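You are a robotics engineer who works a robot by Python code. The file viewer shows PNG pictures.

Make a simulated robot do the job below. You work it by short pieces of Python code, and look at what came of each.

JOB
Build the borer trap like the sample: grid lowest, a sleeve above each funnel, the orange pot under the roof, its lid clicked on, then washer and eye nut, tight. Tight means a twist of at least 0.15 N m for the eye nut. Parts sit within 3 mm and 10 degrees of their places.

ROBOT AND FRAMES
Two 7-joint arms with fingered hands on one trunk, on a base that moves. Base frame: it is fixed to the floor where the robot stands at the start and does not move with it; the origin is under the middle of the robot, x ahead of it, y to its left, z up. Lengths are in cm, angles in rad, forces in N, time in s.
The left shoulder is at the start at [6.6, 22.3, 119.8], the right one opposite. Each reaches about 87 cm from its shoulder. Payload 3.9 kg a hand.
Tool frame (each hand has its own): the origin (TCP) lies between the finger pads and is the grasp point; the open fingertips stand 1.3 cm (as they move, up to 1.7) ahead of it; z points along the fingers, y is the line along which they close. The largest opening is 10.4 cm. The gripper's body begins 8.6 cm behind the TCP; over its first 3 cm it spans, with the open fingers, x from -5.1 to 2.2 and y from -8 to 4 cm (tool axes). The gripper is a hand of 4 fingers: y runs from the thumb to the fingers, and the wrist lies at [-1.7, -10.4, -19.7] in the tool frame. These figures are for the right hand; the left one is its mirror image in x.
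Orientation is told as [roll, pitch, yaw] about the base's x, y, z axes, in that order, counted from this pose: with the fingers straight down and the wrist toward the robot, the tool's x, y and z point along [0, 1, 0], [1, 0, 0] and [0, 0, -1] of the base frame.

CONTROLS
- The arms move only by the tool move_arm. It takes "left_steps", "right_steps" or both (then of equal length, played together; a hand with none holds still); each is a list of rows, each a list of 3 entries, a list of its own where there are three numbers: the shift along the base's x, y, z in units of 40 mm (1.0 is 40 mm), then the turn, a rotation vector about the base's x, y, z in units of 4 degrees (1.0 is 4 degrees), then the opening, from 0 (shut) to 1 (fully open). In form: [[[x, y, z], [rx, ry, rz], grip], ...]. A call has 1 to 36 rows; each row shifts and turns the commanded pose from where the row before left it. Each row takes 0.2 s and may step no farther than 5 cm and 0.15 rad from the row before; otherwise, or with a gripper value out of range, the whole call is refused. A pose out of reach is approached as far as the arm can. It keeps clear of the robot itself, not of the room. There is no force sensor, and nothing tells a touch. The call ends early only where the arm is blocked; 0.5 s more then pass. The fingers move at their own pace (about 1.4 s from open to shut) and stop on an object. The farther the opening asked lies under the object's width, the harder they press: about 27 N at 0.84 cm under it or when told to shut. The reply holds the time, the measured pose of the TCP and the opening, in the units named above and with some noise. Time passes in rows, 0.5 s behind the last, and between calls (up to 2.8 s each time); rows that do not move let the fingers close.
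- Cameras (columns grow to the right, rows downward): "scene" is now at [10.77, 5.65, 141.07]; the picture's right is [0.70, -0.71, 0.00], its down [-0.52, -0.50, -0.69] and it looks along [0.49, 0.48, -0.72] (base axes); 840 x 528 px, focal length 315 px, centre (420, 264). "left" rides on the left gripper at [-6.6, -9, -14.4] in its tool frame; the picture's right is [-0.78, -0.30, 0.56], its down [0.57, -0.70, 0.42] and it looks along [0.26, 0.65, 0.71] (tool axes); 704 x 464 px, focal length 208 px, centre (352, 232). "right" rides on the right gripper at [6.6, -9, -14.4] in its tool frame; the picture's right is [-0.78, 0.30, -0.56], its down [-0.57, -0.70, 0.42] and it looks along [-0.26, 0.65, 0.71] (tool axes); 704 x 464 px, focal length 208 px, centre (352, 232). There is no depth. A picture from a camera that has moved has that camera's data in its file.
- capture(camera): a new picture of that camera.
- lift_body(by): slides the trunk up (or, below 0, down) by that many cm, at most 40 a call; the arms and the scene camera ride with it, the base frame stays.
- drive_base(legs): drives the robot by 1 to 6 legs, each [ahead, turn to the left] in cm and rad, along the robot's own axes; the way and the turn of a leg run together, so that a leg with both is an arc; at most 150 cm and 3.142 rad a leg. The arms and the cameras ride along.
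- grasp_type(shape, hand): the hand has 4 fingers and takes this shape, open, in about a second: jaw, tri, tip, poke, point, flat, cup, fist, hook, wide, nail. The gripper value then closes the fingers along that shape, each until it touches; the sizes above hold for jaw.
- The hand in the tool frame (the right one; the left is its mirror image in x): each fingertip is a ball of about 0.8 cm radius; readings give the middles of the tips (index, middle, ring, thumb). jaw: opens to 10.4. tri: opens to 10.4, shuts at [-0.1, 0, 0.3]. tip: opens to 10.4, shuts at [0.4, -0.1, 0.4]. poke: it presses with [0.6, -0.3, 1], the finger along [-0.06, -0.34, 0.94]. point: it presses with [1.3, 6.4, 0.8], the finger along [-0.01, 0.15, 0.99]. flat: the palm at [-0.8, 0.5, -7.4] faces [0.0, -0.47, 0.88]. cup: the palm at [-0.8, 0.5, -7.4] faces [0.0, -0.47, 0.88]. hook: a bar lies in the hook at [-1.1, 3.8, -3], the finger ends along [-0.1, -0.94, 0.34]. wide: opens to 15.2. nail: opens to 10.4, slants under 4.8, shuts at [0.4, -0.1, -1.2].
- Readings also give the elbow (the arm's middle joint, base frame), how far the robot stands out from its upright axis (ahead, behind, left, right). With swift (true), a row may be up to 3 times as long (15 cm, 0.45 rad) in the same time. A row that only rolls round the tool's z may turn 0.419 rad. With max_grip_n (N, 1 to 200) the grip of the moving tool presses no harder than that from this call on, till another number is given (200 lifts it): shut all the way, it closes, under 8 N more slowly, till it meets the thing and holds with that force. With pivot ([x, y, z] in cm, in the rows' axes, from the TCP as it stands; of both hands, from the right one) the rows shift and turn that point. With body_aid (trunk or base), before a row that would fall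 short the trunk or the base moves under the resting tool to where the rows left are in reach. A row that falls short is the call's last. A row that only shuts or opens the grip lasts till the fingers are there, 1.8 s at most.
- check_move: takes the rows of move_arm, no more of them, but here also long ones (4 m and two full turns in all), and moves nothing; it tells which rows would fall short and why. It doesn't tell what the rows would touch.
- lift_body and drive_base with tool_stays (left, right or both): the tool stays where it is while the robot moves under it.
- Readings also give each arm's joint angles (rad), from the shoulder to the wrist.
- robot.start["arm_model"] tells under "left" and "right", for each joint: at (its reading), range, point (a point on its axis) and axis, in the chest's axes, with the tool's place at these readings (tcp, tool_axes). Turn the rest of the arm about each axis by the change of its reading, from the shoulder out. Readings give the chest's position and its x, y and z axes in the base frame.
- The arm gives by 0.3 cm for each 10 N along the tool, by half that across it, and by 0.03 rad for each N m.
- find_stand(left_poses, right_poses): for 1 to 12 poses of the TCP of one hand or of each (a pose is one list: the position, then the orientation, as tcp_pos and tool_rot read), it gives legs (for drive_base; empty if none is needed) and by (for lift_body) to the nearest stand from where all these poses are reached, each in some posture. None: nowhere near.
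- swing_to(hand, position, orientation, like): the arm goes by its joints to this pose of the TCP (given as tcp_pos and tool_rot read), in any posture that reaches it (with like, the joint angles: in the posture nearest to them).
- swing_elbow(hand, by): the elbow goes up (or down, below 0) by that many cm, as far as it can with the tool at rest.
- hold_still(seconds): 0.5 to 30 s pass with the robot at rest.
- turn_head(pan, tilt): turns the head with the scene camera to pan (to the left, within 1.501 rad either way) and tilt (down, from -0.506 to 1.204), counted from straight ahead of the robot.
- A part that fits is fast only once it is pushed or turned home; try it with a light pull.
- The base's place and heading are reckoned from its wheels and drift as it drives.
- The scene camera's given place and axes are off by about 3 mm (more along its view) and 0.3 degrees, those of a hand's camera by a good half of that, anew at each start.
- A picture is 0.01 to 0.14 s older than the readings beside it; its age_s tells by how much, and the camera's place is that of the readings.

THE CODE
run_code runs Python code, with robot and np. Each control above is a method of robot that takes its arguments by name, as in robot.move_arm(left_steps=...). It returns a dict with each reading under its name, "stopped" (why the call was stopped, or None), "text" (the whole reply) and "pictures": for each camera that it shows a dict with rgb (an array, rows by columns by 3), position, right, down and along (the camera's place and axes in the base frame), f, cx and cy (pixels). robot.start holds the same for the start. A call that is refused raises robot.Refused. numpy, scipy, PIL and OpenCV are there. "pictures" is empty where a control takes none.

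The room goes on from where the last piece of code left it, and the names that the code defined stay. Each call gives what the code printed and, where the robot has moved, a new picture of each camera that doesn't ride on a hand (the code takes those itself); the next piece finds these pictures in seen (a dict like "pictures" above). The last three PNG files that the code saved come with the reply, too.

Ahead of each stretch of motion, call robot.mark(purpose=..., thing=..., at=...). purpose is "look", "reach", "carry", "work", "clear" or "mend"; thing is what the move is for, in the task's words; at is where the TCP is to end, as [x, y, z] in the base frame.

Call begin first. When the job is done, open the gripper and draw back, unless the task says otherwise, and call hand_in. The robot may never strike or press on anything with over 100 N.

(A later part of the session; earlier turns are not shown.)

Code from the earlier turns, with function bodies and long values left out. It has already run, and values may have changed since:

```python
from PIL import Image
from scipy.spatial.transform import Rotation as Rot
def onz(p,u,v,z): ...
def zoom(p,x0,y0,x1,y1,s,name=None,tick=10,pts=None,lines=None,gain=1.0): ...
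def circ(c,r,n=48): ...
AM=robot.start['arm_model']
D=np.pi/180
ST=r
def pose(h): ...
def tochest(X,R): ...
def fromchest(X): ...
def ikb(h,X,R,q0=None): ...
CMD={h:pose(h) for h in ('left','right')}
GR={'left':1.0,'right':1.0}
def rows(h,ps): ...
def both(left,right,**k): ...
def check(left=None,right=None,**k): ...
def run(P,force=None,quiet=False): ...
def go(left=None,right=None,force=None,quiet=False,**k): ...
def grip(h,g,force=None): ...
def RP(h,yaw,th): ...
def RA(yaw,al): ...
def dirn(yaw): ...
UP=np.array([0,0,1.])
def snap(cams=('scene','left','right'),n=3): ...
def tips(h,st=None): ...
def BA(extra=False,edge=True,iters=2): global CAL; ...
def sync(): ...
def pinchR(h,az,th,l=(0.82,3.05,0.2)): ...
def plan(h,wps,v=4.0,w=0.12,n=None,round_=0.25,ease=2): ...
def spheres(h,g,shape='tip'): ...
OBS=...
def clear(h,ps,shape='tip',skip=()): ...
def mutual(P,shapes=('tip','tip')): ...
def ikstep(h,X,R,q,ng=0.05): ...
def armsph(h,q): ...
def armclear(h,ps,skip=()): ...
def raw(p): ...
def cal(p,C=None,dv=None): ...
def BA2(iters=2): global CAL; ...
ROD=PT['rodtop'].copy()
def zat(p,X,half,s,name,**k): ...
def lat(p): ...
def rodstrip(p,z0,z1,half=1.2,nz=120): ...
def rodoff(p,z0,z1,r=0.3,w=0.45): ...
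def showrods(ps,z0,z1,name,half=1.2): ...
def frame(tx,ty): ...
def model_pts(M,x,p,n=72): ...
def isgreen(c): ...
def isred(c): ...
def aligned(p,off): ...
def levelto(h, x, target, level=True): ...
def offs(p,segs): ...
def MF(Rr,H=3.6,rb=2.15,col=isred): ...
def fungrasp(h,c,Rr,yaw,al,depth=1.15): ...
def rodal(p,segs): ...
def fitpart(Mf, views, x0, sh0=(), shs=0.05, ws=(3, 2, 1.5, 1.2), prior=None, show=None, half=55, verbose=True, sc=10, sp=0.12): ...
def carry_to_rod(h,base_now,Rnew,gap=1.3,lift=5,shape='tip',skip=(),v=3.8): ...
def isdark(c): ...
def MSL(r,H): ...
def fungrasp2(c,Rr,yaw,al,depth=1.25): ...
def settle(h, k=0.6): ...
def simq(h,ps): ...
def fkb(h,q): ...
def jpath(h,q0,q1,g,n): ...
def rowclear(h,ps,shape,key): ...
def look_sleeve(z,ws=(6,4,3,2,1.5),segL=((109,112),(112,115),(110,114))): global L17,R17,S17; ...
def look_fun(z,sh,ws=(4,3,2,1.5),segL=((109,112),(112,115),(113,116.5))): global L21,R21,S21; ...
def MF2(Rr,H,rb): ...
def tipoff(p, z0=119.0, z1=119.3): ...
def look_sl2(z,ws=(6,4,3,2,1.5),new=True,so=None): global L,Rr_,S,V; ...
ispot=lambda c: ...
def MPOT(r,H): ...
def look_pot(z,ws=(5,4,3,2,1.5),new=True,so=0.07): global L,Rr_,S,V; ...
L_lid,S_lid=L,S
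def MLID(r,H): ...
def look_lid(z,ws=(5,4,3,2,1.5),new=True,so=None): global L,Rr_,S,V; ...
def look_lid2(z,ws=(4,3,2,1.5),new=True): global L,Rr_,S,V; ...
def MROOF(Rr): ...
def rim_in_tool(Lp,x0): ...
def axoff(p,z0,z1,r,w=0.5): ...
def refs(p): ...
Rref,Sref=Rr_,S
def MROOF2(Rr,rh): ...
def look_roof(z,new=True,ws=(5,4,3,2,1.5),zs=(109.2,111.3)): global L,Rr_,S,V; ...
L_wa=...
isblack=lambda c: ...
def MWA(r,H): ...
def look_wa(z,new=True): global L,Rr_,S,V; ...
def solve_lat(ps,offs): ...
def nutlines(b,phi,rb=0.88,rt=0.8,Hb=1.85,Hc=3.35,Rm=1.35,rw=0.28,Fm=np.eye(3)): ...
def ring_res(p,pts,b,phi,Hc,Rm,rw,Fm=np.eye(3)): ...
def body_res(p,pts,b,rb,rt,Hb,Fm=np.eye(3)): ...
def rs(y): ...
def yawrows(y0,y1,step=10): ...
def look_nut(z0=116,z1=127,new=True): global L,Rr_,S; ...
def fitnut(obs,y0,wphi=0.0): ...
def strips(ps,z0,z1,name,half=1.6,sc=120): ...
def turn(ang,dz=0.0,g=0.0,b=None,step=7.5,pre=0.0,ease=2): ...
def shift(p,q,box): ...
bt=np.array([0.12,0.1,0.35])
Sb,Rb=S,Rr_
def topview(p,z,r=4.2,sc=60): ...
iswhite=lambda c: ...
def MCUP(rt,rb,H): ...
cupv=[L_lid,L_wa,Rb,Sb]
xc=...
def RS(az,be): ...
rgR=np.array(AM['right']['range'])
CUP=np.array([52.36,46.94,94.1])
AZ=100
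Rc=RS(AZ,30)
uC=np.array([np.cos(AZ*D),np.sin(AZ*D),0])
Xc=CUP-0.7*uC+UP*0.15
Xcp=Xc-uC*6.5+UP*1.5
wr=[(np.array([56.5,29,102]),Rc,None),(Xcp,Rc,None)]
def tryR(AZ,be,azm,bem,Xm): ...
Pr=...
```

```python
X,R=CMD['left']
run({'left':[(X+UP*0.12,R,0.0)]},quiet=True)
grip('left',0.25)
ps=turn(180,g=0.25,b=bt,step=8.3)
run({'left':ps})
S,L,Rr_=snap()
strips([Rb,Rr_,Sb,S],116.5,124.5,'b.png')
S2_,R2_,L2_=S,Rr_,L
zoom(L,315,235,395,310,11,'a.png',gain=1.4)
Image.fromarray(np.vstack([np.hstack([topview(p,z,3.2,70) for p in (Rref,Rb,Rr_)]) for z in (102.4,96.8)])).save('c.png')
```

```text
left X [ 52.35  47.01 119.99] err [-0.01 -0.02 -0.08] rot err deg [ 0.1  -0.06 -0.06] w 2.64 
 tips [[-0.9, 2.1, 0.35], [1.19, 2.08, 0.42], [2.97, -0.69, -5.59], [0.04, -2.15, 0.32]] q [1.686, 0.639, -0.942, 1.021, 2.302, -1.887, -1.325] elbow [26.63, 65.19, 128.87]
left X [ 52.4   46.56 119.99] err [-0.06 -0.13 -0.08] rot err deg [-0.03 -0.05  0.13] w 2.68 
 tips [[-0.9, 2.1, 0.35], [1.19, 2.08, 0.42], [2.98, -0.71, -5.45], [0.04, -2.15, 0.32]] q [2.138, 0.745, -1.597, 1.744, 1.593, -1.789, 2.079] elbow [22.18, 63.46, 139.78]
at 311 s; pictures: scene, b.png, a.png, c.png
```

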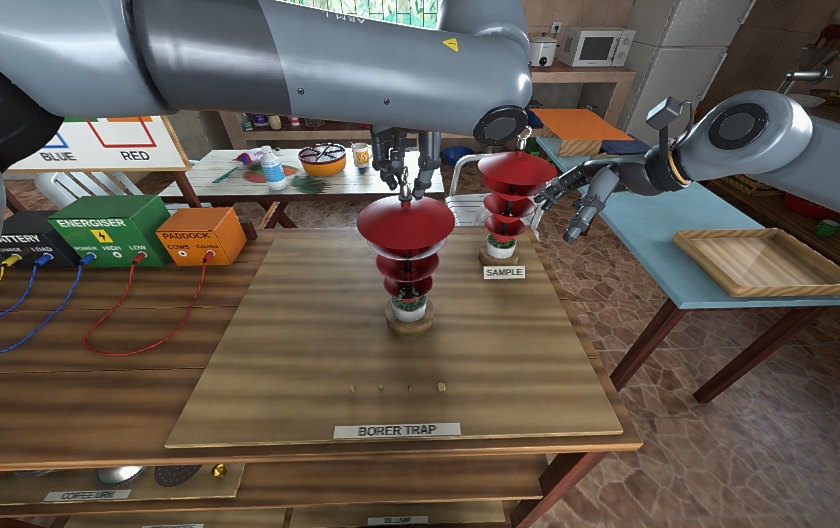

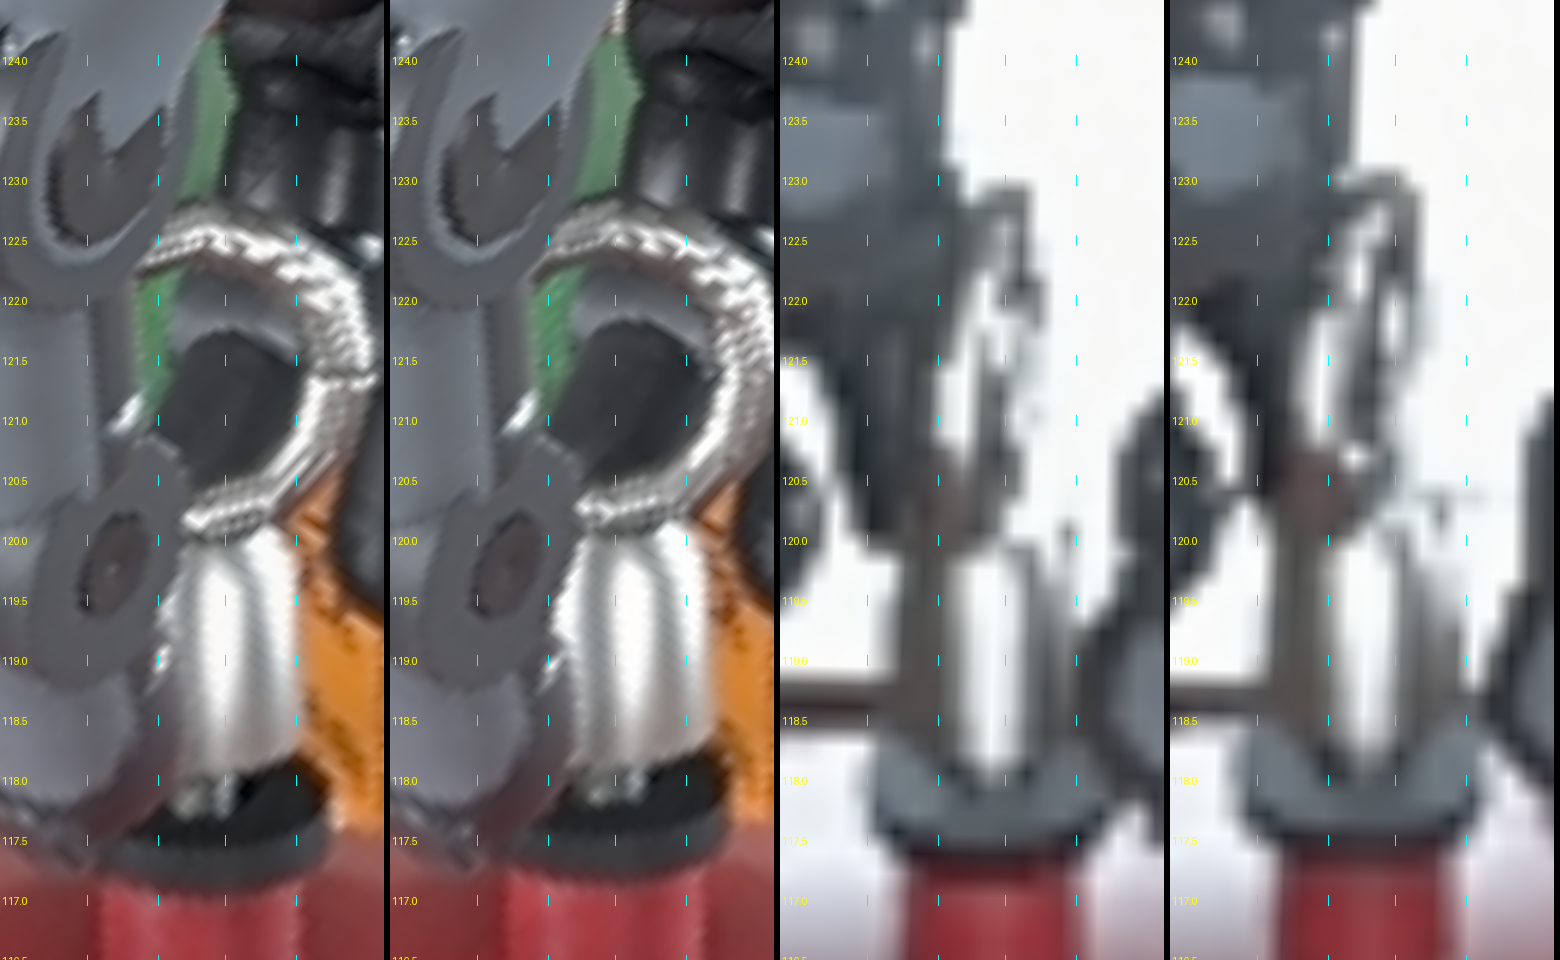

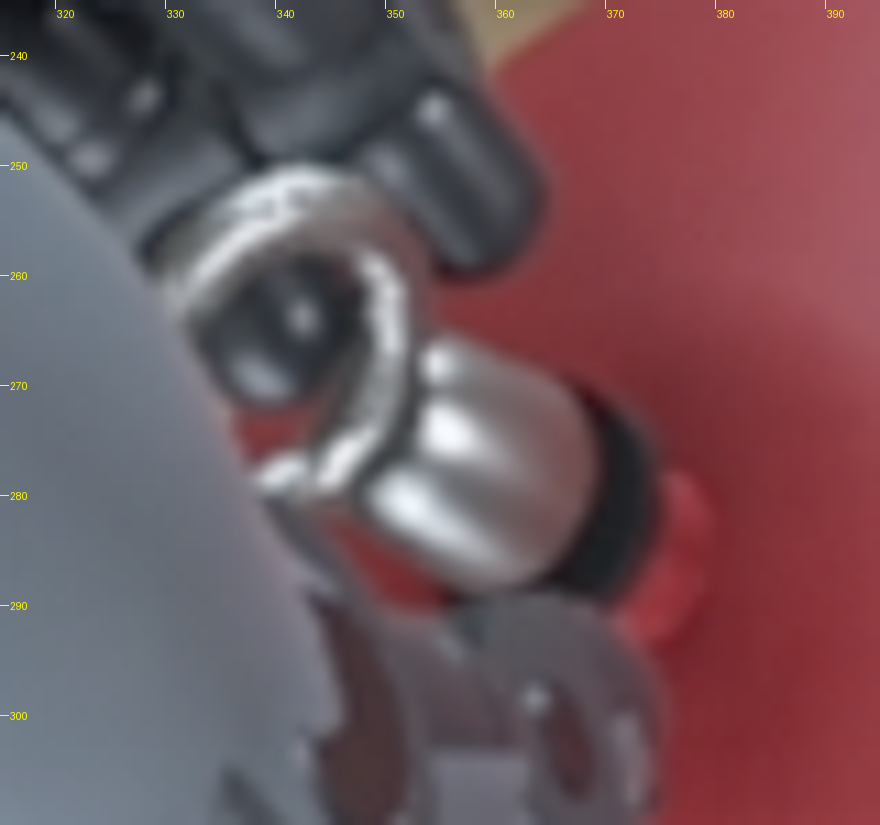

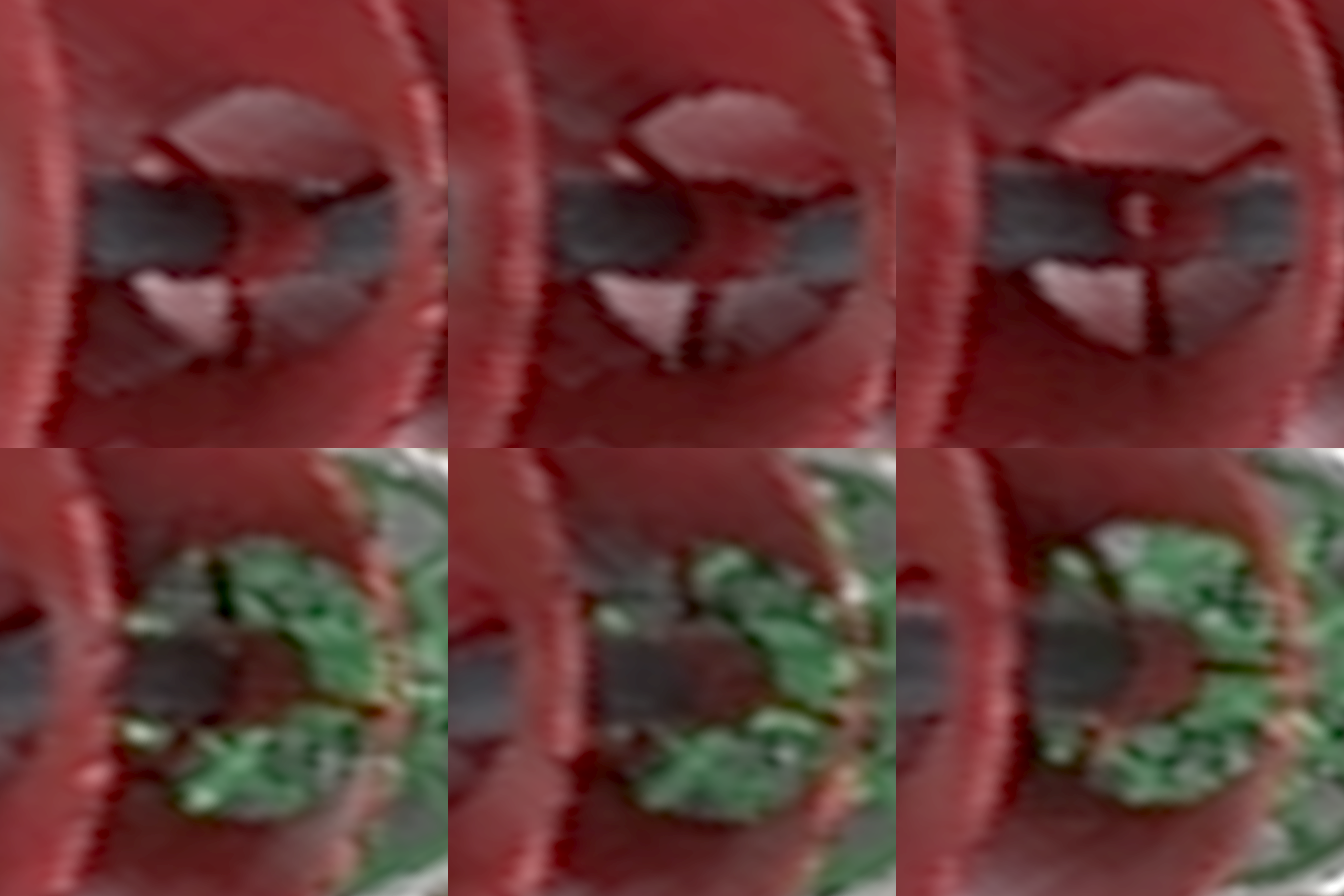

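```python
AZ=96;Rc=RS(AZ,30);uC=np.array([np.cos(AZ*D),np.sin(AZ*D),0])
Xc=CUP-0.7*uC+UP*0.15;Xcp=Xc-uC*5+UP*1.2
CMD['right']=pose('right')
Pr=plan('right',[(np.array([54.5,31.5,103]),RS(84,42),None),(Xcp,Rc,None)],v=3.0)
clear('right',Pr,'tri');armclear('right',Pr)
robot.mark(purpose='reach',thing='cup of the trap',at=Xc.tolist())
run({'right':Pr})
S,L,Rr_=snap()
zat(S,CUP+[0,-5,2],60,8,'a.png',pts=list(tips('right')),gain=1.2)
zoom(Rr_,230,130,480,380,4,'b.png',pts=list(tips('right')),lines=[circ([*CUP[:2],95.35],3.7),circ([*CUP[:2],92.05],3.33),circ([*CUP[:2],92.05],5.1)],gain=1.2,tick=20)
```

```text
right clearance {'stand': (3.1, 10.0, 19.0), 'cup': (3.3, 10.0, 0.0), 'f1b': (3.3, 10.0, 0.0), 'f1': (3.4, 10.0, 0.0), 'f1c': (3.8, 10.0, 0.0), 'board': (4.0, 10.0, 17.0), 'sample': (4.1, 0.0, 2.0), 'f2': (5.3, 10.0, 3.0)}
right arm clearance {} q [ 0.81  1.21 -1.05  1.96 -2.53  0.31 -1.15] margin 0.33 elbow [ 33.46  -8.41 114.6 ]
right X [52.83 41.11 95.31] err [-0.13 -0.16 -0.14] rot err deg [ 0.   -0.12 -0.1 ] w 10.13 
 tips [[1.18, 5.91, 0.29], [-1.06, 6.05, 0.4], [-3.02, -0.67, -5.34], [0.02, -5.96, 0.13]] q [0.805, 1.206, -1.054, 1.965, -2.573, 0.311, -1.114] elbow [33.31, -8.32, 114.51]
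at 313 s; pictures: scene, a.png, b.png
```

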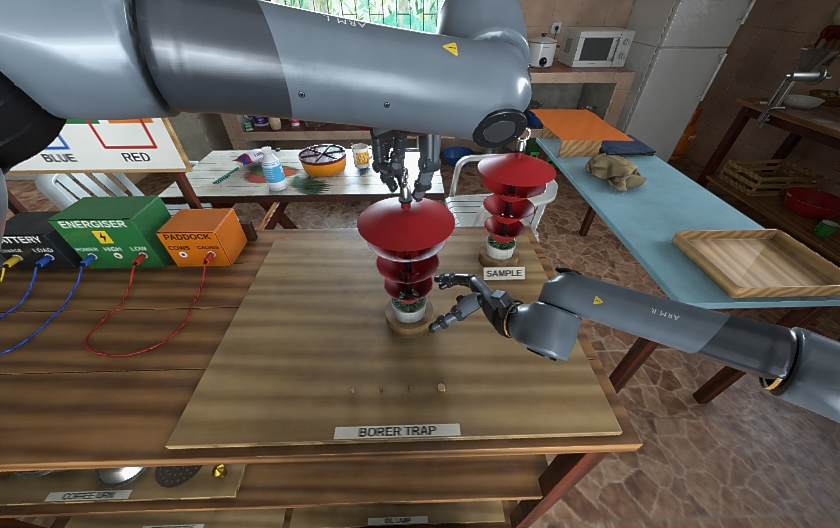

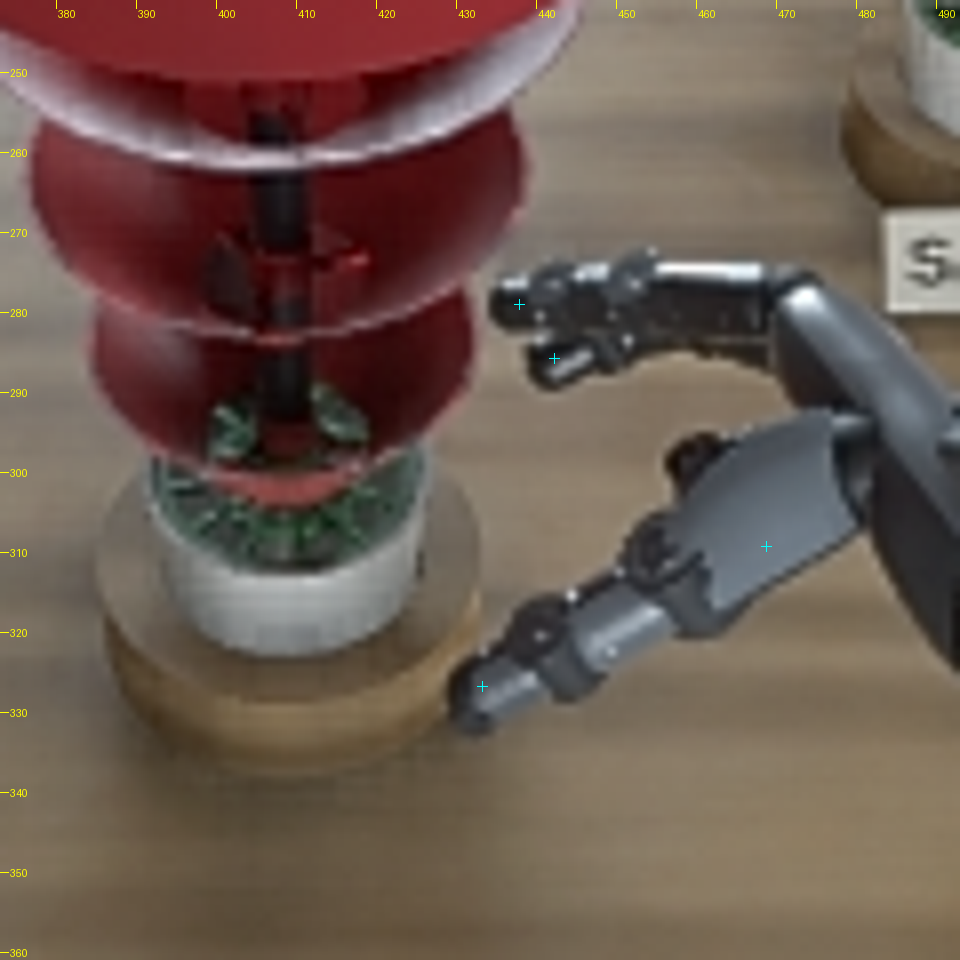

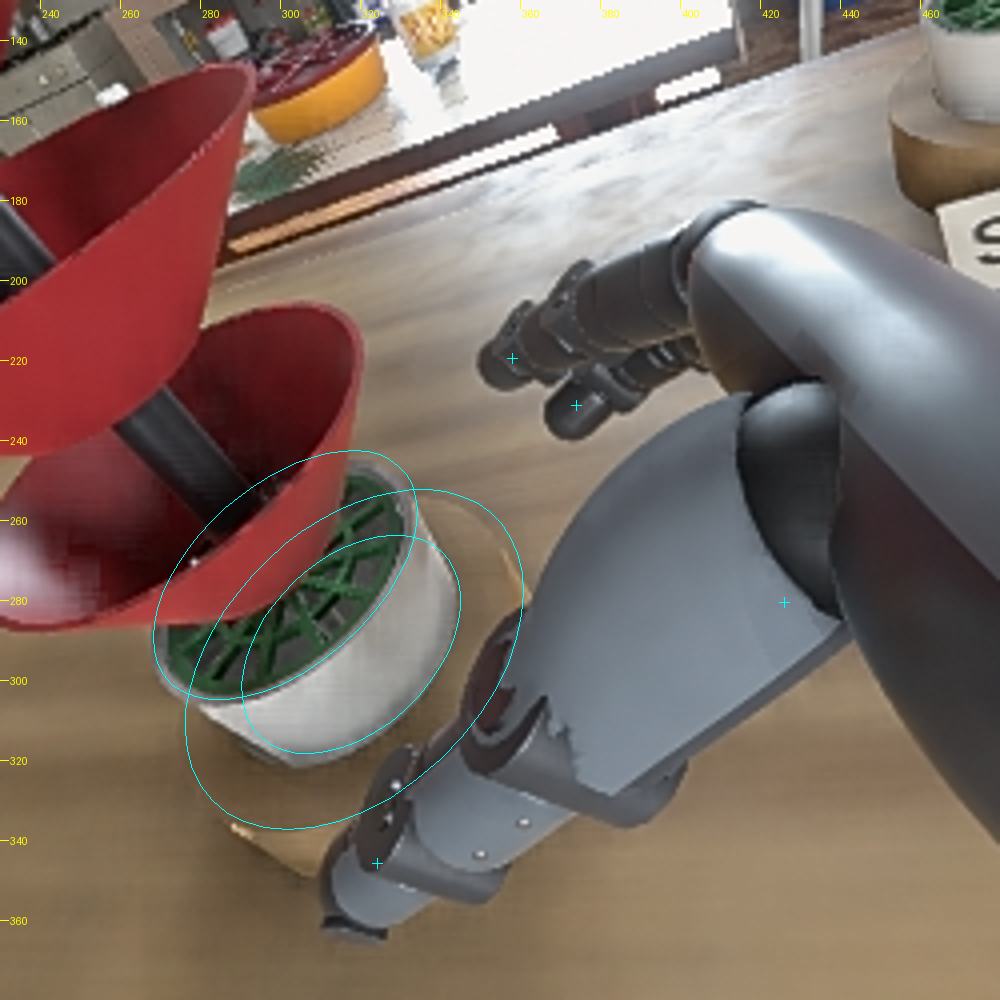

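```python
CMD['right']=pose('right')
Xc2=Xc+np.array([-0.12,0,0.0])
go(right=[(Xc2,Rc,None)],v=1.3)
S,L,Rr_=snap()
print(tips('right'))
zat(S,CUP+[0,-3,2],50,9,'a.png',pts=list(tips('right')),gain=1.2)
zoom(Rr_,260,160,460,360,5,'b.png',pts=list(tips('right')),lines=[circ([*CUP[:2],95.35],3.7),circ([*CUP[:2],92.05],3.33),circ([*CUP[:2],92.05],5.1)],gain=1.2,tick=20)
```

```text
right X [52.34 46.38 94.39] err [0.03 0.14 0.14] rot err deg [-0.01 -0.   -0.16] w 10.13 
 tips [[1.18, 5.91, 0.29], [-1.06, 6.05, 0.4], [-3.02, -0.67, -5.34], [0.02, -5.96, 0.13]] q [0.803, 1.018, -1.028, 1.899, -2.649, 0.422, -1.119] elbow [35.21, -4.82, 111.21]
[[58.13 47.82 95.27]
 [58.38 46.81 93.27]
 [52.3  40.21 94.45]
 [46.4  45.9  94.34]]
at 315 s; pictures: scene, a.png, b.png
```

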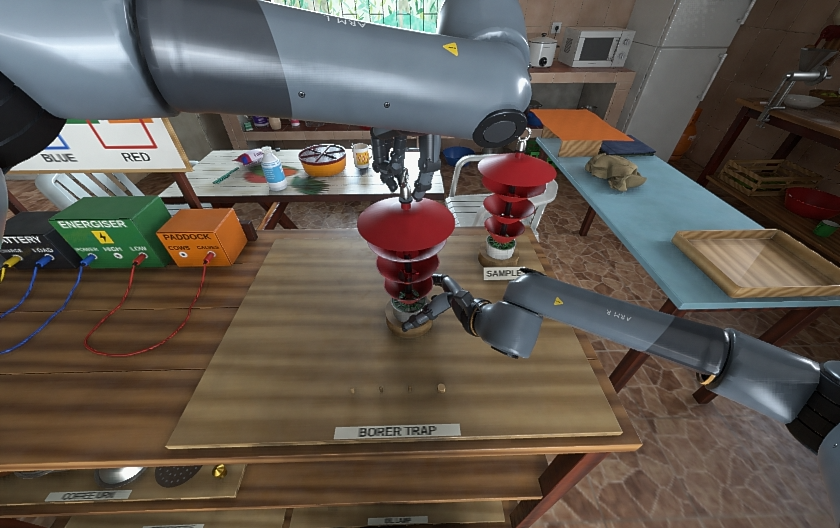

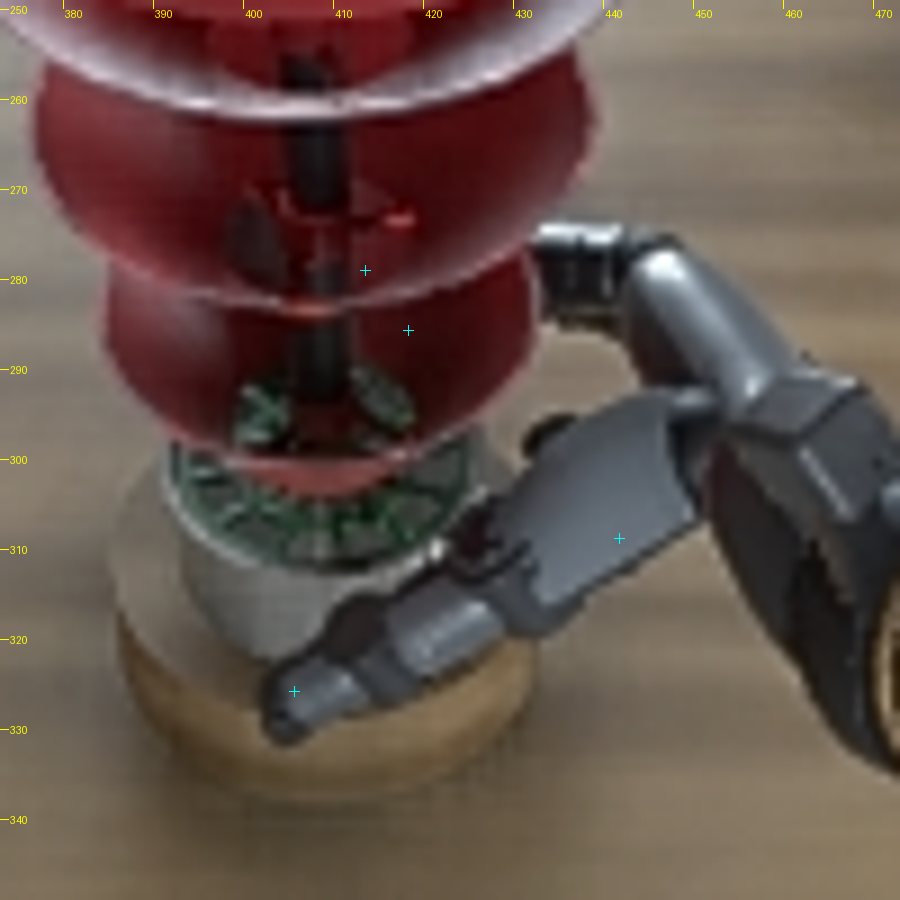

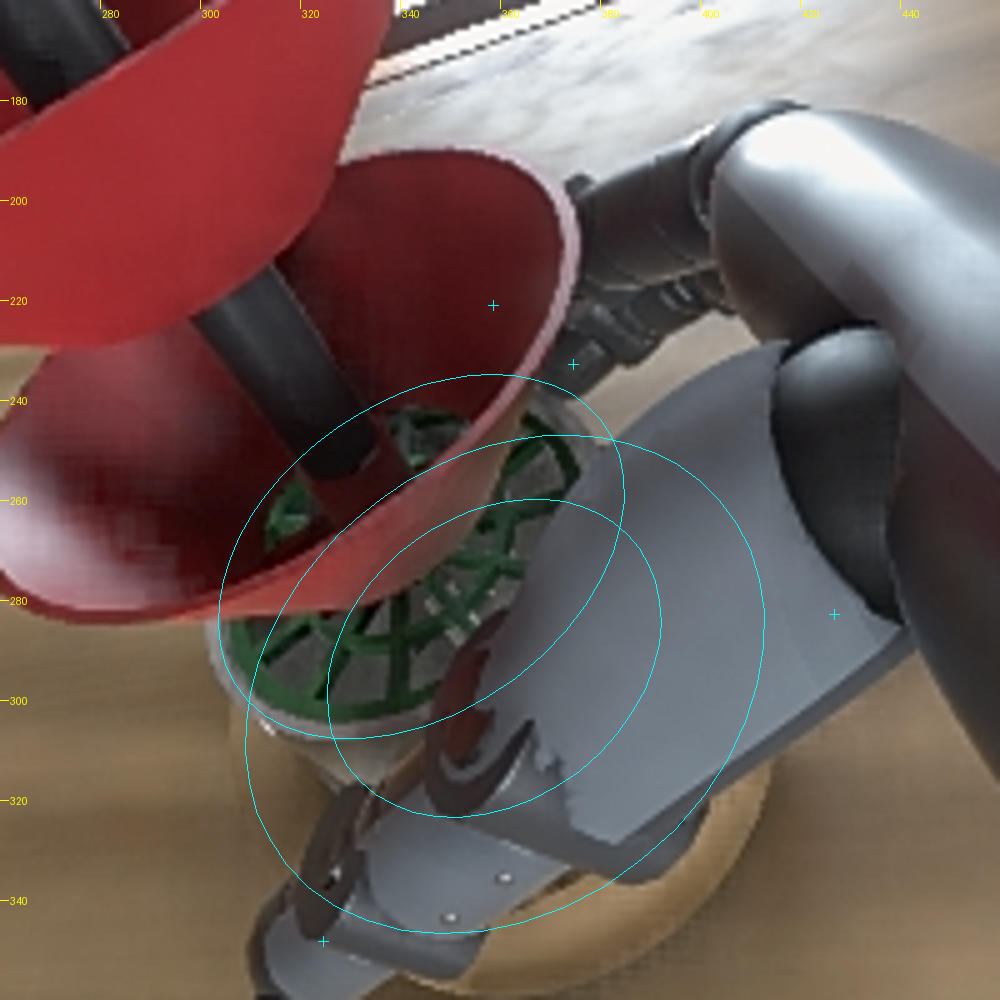

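```python
X,R=CMD['right']
Sb=S;Rb=Rr_
go(right=[(X+np.array([0,0,-0.25]),R,None)],n=1,quiet=True)
robot.mark(purpose='work',thing='cup of the trap',at=CMD['right'][0].tolist())
grip('right',0.0,20)
S,L,Rr_=snap()
print(tips('right'))
zat(S,CUP+[0,-3,2],50,9,'a.png',pts=list(tips('right')),gain=1.2)
zoom(Rr_,260,160,460,360,5,'b.png',pts=list(tips('right')),gain=1.2,tick=20)
zoom(L,315,235,395,310,11,'c.png',gain=1.4)
for nm,box in (('sample base',(478,230,530,262)),('stand',(382,318,400,340)),('f2',(372,258,432,280)),('roof',(355,215,458,250))): print('scene',nm,shift(Sb,S,box))
```

```text
right X [52.37 46.41 94.06] err [0.06 0.17 0.06] rot err deg [-0.11 -0.18 -0.33] w 6.86 
 tips [[1.08, 4.17, 0.42], [-1.14, 4.81, 0.44], [-3.07, -0.67, -5.99], [0.02, -3.71, 0.26]] q [0.794, 1.012, -1.023, 1.899, -2.663, 0.426, -1.115] elbow [35.19, -4.89, 110.96]
[[56.43 47.72 94.8 ]
 [57.18 46.7  92.87]
 [52.37 39.65 94.41]
 [48.66 46.28 93.94]]
scene sample base (array([ 0.05, -0.02], dtype=float32), 0.998)
scene stand (array([0.  , 0.06], dtype=float32), 0.979)
scene f2 (array([ 0.44, -1.05], dtype=float32), 0.98)
scene roof (array([ 0.63, -0.96], dtype=float32), 0.995)
at 319 s; pictures: scene, a.png, b.png, c.png
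```

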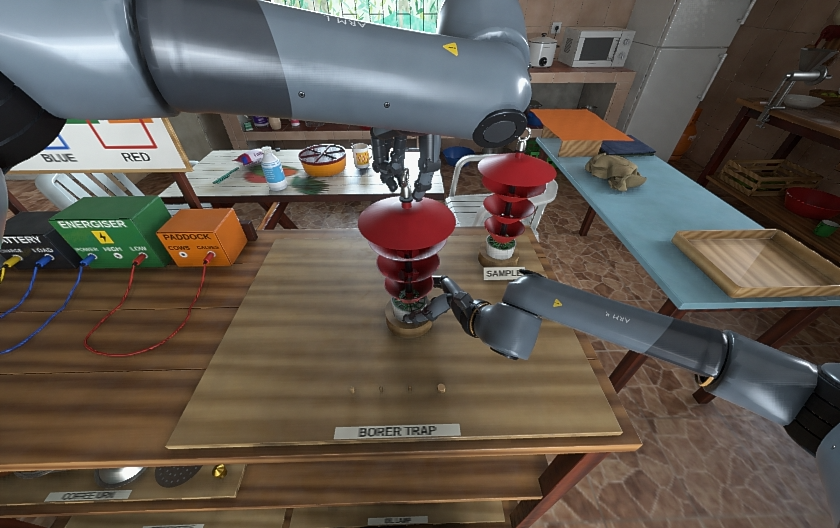

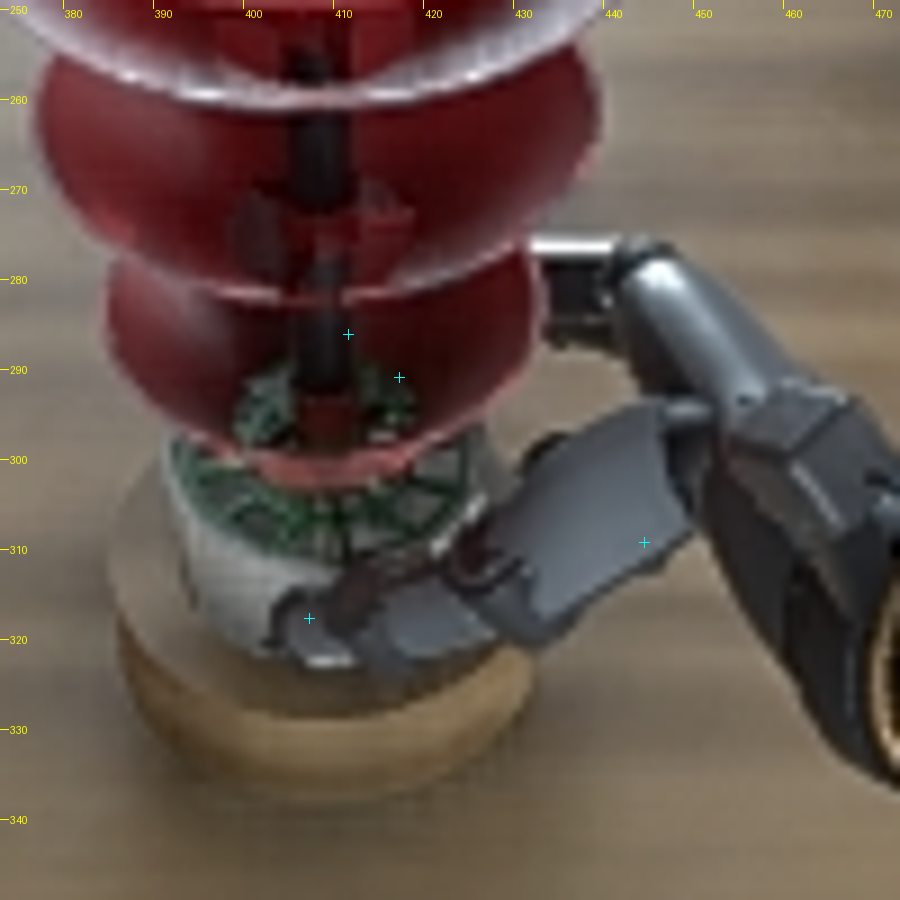

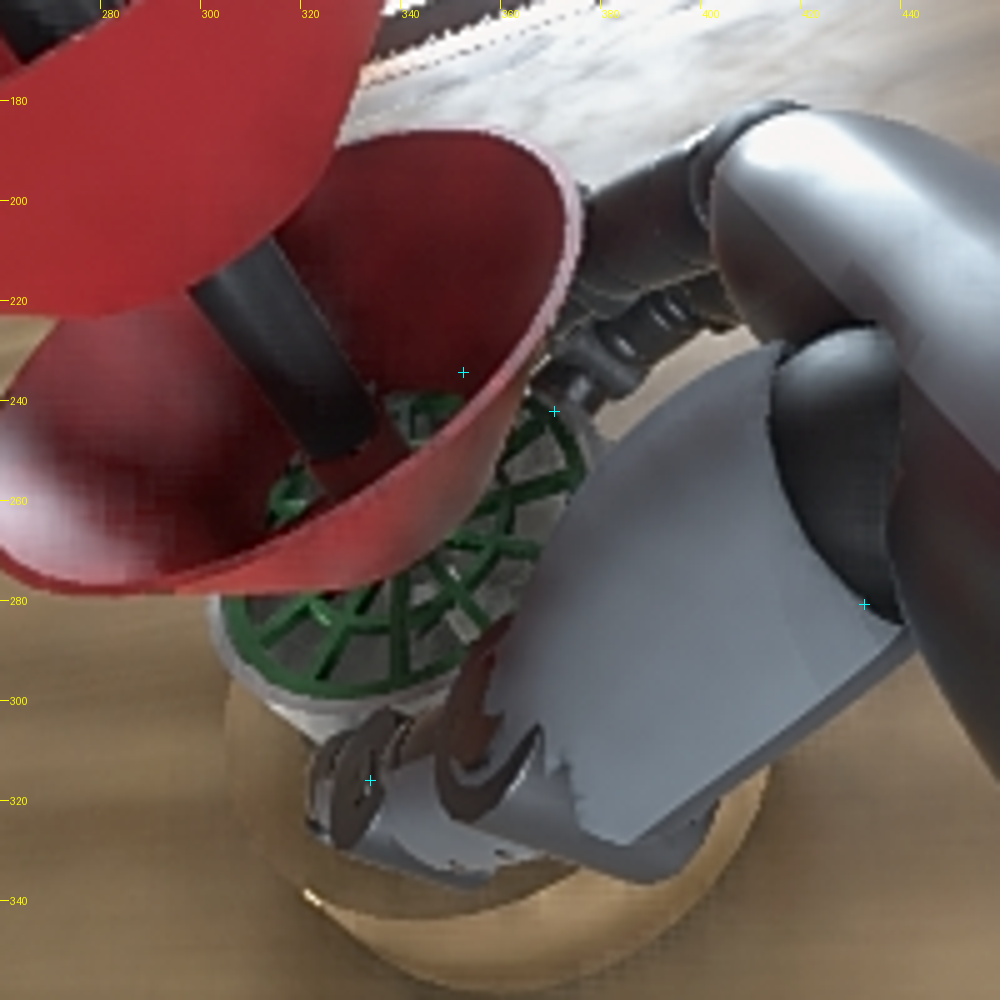

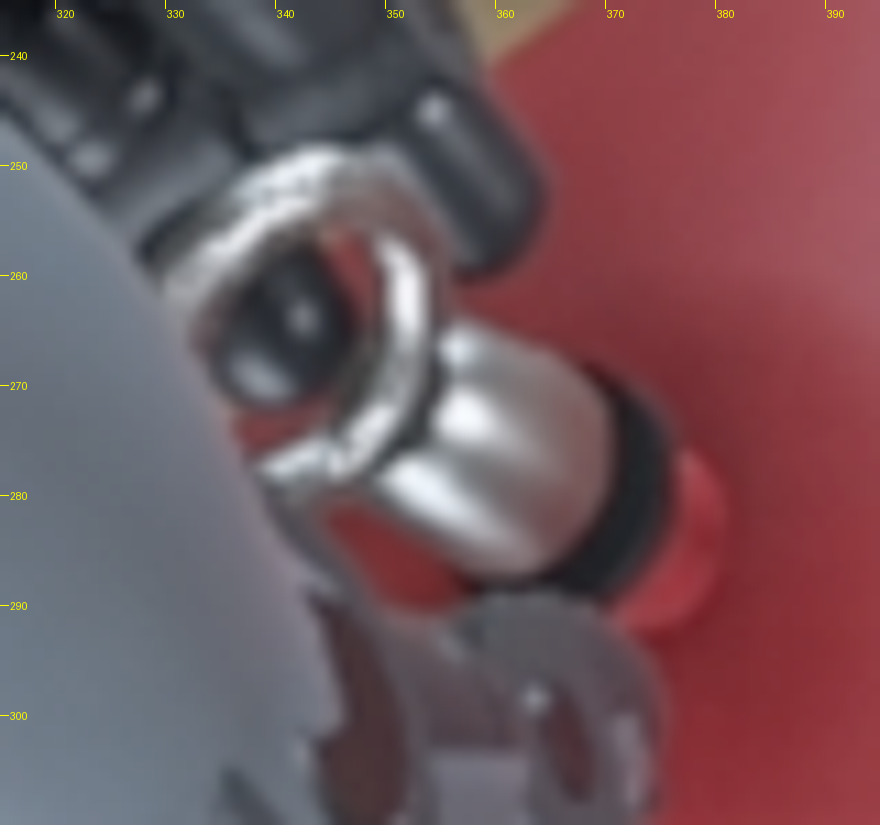

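```python
d=onz(L,356.8,272.8,119.7)-onz(L,356.0,276.6,119.7);print(d)
X,R=CMD['left']
robot.mark(purpose='work',thing='eye nut',at=(X+d).tolist())
run({'left':[(X+d-UP*0.05,R,0.25)]},quiet=True)
grip('left',0.0,18)
S,L,Rr_=snap();Lb,Rb,Sb=L,Rr_,S
ps=turn(-180,dz=-0.1,pre=-0.2,b=bt,step=8.0)
run({'left':ps})
S,L,Rr_=snap()
def cmp3():
    a=np.hstack([np.array(zoom(p,320,240,385,305,10,gain=1.4)) for p in (Lb,L)]);Image.fromarray(a).save('a.png')
    a=np.hstack([np.array(zoom(p,290,215,400,325,6,gain=1.3)) for p in (Rb,Rr_)]);Image.fromarray(a).save('c.png')
    print('grid shift',shift(Rb,Rr_,(305,280,350,300)),'right tips',ST['right_fingertips'])
cmp3()
```

```text
[0.3  0.14 0.  ]
left X [ 52.74  46.96 120.03] err [-0.03  0.13  0.01] rot err deg [-0.02  0.08 -0.03] w 0.88 
 tips [[-0.74, 0.88, 0.36], [1.09, 1.21, 0.34], [2.96, -0.74, -5.54], [0.0, -1.21, 0.23]] q [2.131, 0.742, -1.6, 1.737, 1.587, -1.784, 2.075] elbow [22.34, 63.4, 139.75]
left X [ 52.57  47.28 119.91] err [-0.09  0.11  0.19] rot err deg [ 0.57 -0.39 -0.05] w 0.35 
 tips [[-0.79, 1.51, 0.53], [1.09, 0.48, 0.1], [2.95, -0.49, -6.45], [-1.28, -0.47, 0.14]] q [1.712, 0.642, -0.991, 1.004, 2.328, -1.878, -1.349] elbow [26.85, 65.56, 129.62]
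grid shift (array([-0.3 ,  0.07], dtype=float32), 0.948) right tips [[1.08, 4.17, 0.42], [-1.14, 4.81, 0.44], [-3.03, -0.4, -6.44], [-0.03, -3.75, 0.24]]
at 327 s; pictures: scene, a.png, c.png
```

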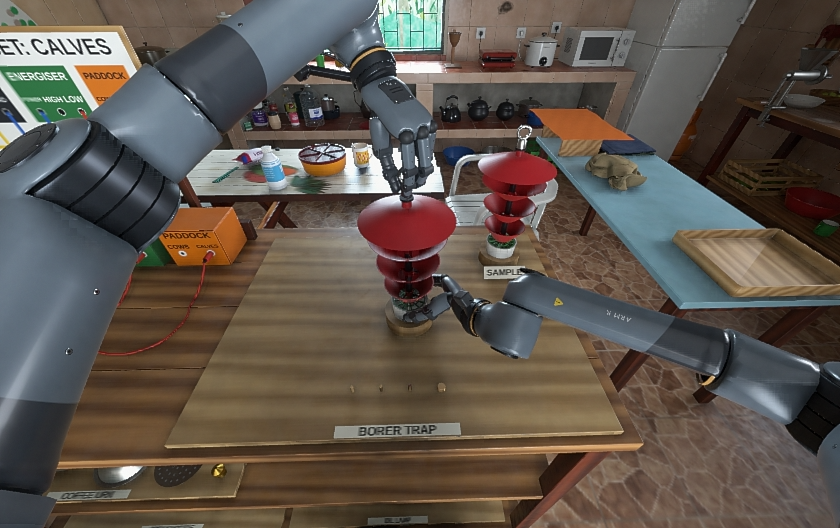

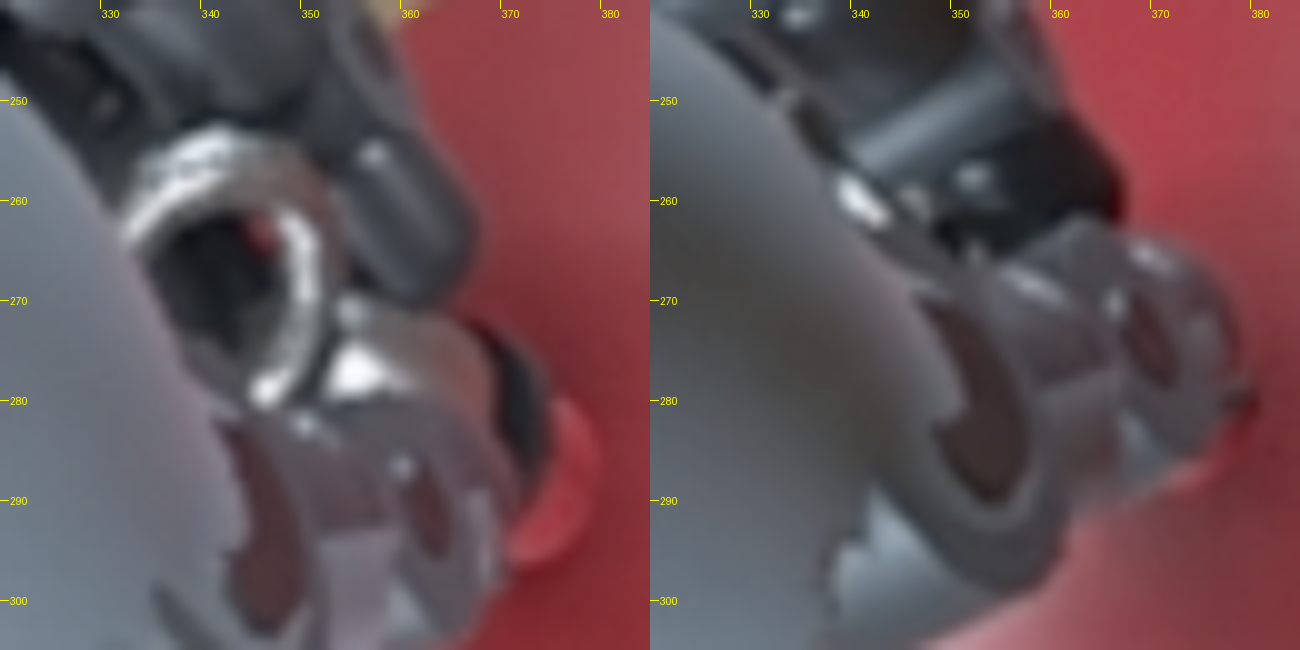

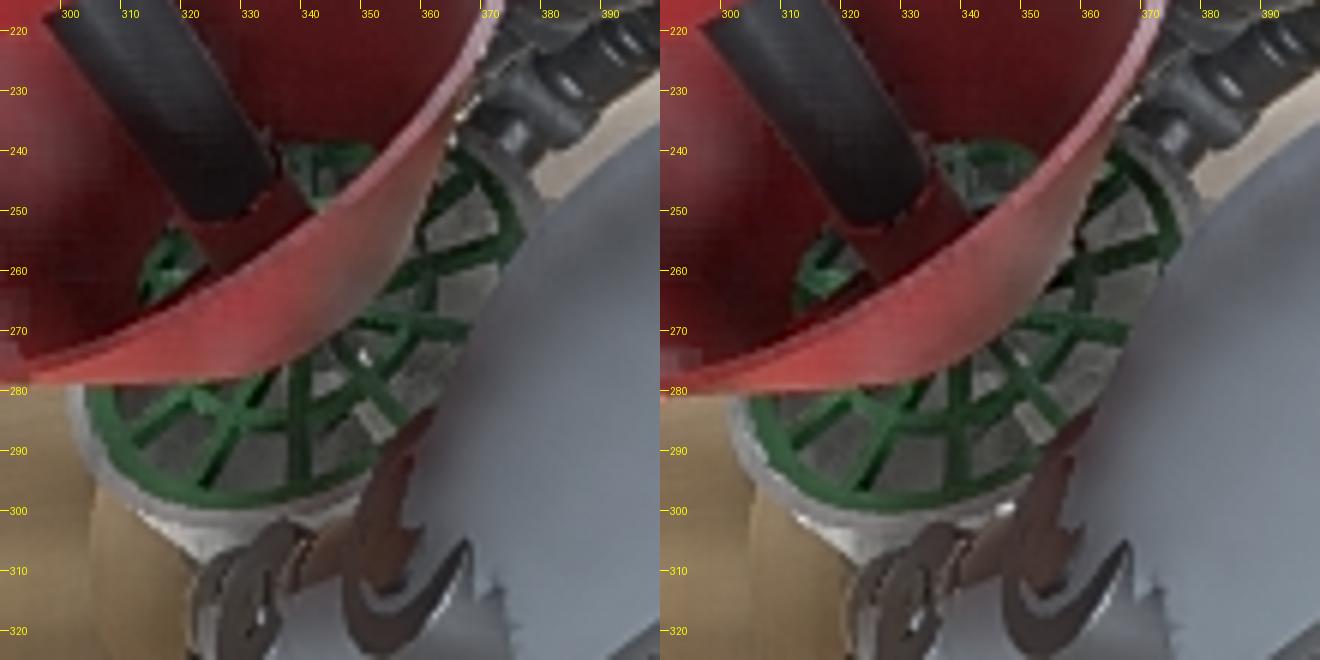

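```python
import inspect
print(CMD, GR)
S,L,Rr_=snap()
from PIL import Image
Image.fromarray(S['rgb']).save('S.png'); Image.fromarray(L['rgb']).save('L.png'); Image.fromarray(Rr_['rgb']).save('R.png')
```

```text
{'left': (array([ 52.66,  47.17, 119.72]), array([[ 0.87, -0.5 , -0.  ],
       [-0.5 , -0.86, -0.07],
       [ 0.03,  0.06, -1.  ]])), 'right': (array([52.31, 46.24, 94.  ]), array([[-0.05,  0.99, -0.09],
       [ 0.5 ,  0.1 ,  0.86],
       [ 0.87,  0.  , -0.5 ]]))} {'left': 0.0, 'right': 0.0}
at 327 s; pictures: S.png, L.png, R.png
```

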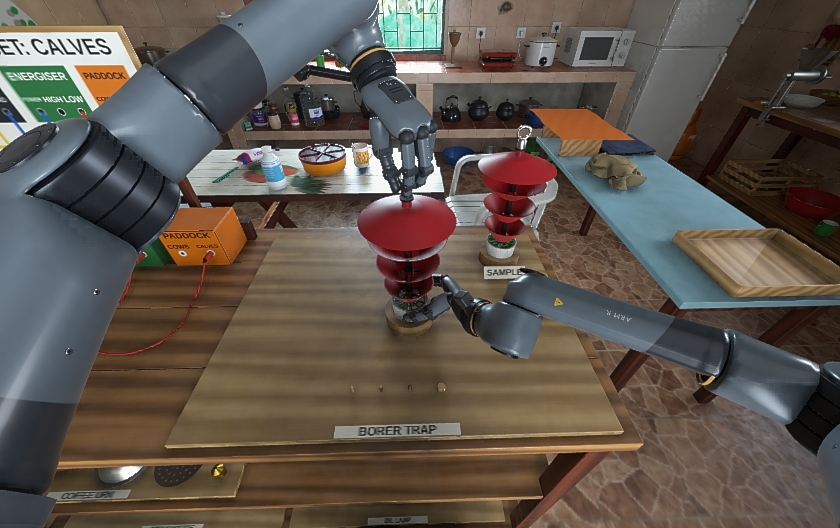

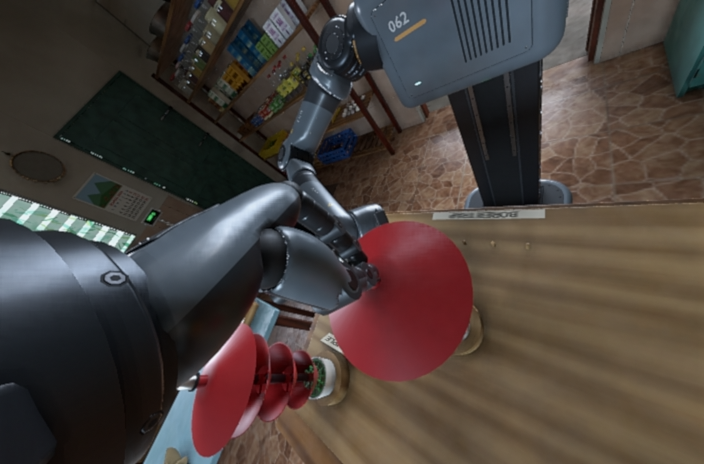

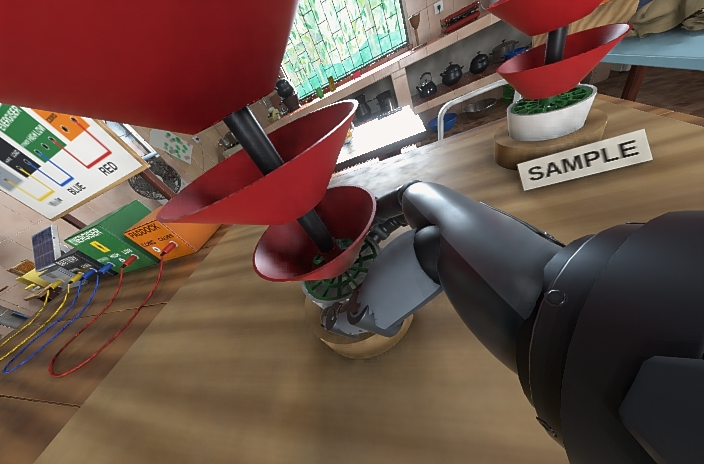

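```python
zat(S,np.array([52.4,47.0,120]),28,14,'a.png',gain=1.4)
zat(L,np.array([52.4,47.0,120]),40,10,'b.png',gain=1.6)
print(tips('left'), pose('left'))
print(ST['left_fingertips'])
```

```text
[[ 51.13  46.34 119.43]
 [ 53.27  46.31 119.87]
 [ 55.35  46.58 126.42]
 [ 51.7   48.32 119.71]] (array([ 52.57,  47.28, 119.91]), array([[ 0.87, -0.5 ,  0.  ],
       [-0.5 , -0.86, -0.06],
       [ 0.03,  0.05, -1.  ]]))
[[-0.79, 1.51, 0.53], [1.09, 0.48, 0.1], [2.95, -0.49, -6.45], [-1.28, -0.47, 0.14]]
at 327 s; pictures: a.png, b.png
```

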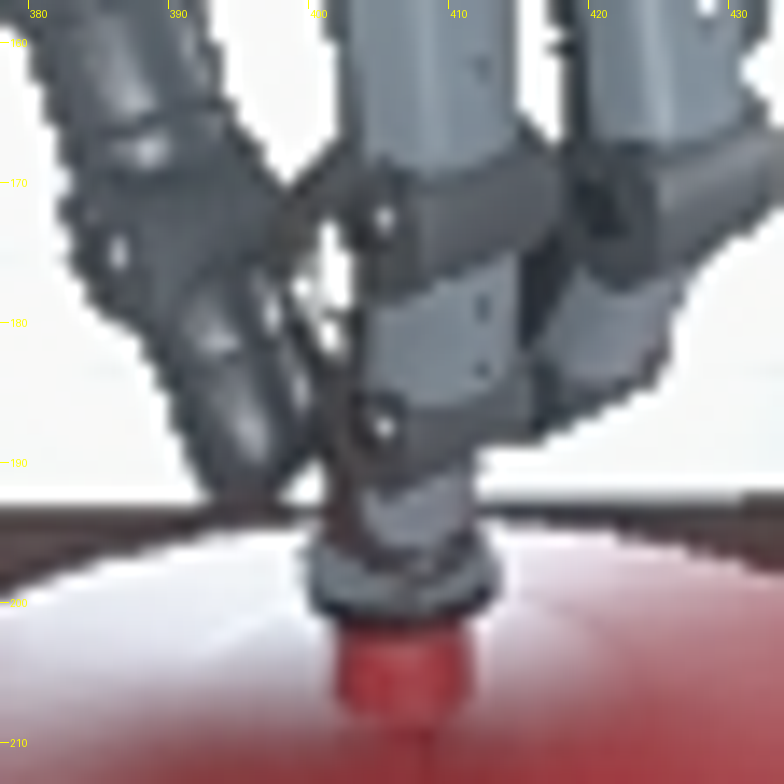

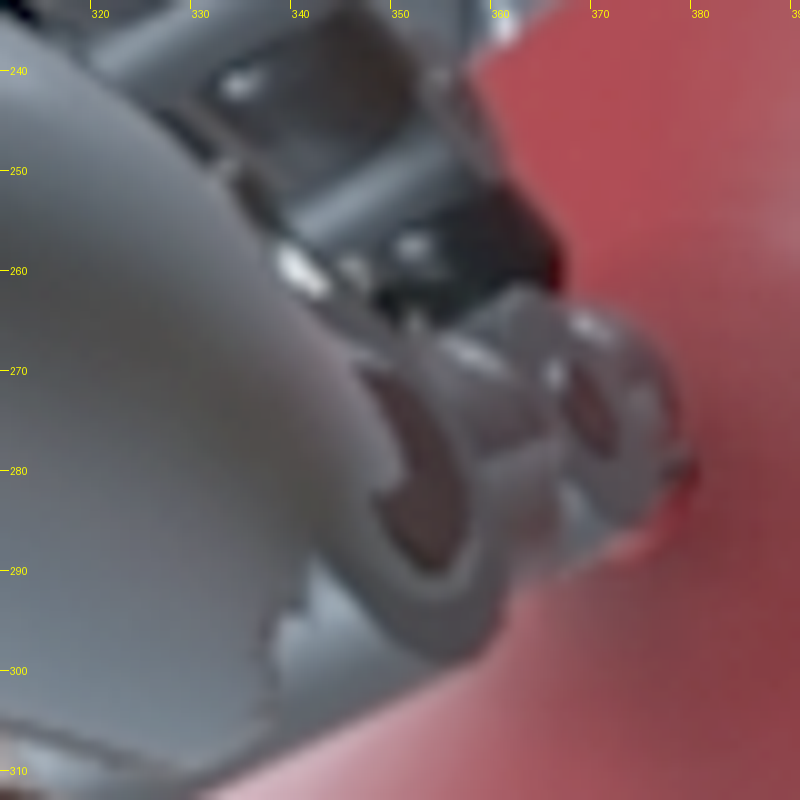

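```python
X,R=CMD['left']
robot.mark(purpose='work',thing='eye nut',at=[float(v) for v in X+UP*0.12])
r=run({'left':[(X+UP*0.12,R,0.3)]*1+[(X+UP*0.12,R,0.3)]*2})
S,L,Rr_=snap()
zat(S,np.array([52.4,47.0,120]),28,14,'a.png',gain=1.4)
zat(L,np.array([52.4,47.0,120]),40,10,'b.png',gain=1.6)
```

```text
left X [ 52.59  47.21 119.86] err [-0.07  0.04  0.02] rot err deg [ 0.26 -0.02 -0.01] w 3.01 
 tips [[-0.88, 2.44, 0.44], [1.13, 2.29, 0.39], [3.02, -0.74, -5.45], [-0.03, -2.49, 0.21]] q [1.712, 0.637, -0.991, 0.997, 2.332, -1.88, -1.347] elbow [26.43, 65.2, 129.25]
at 327 s; pictures: scene, a.png, b.png
```

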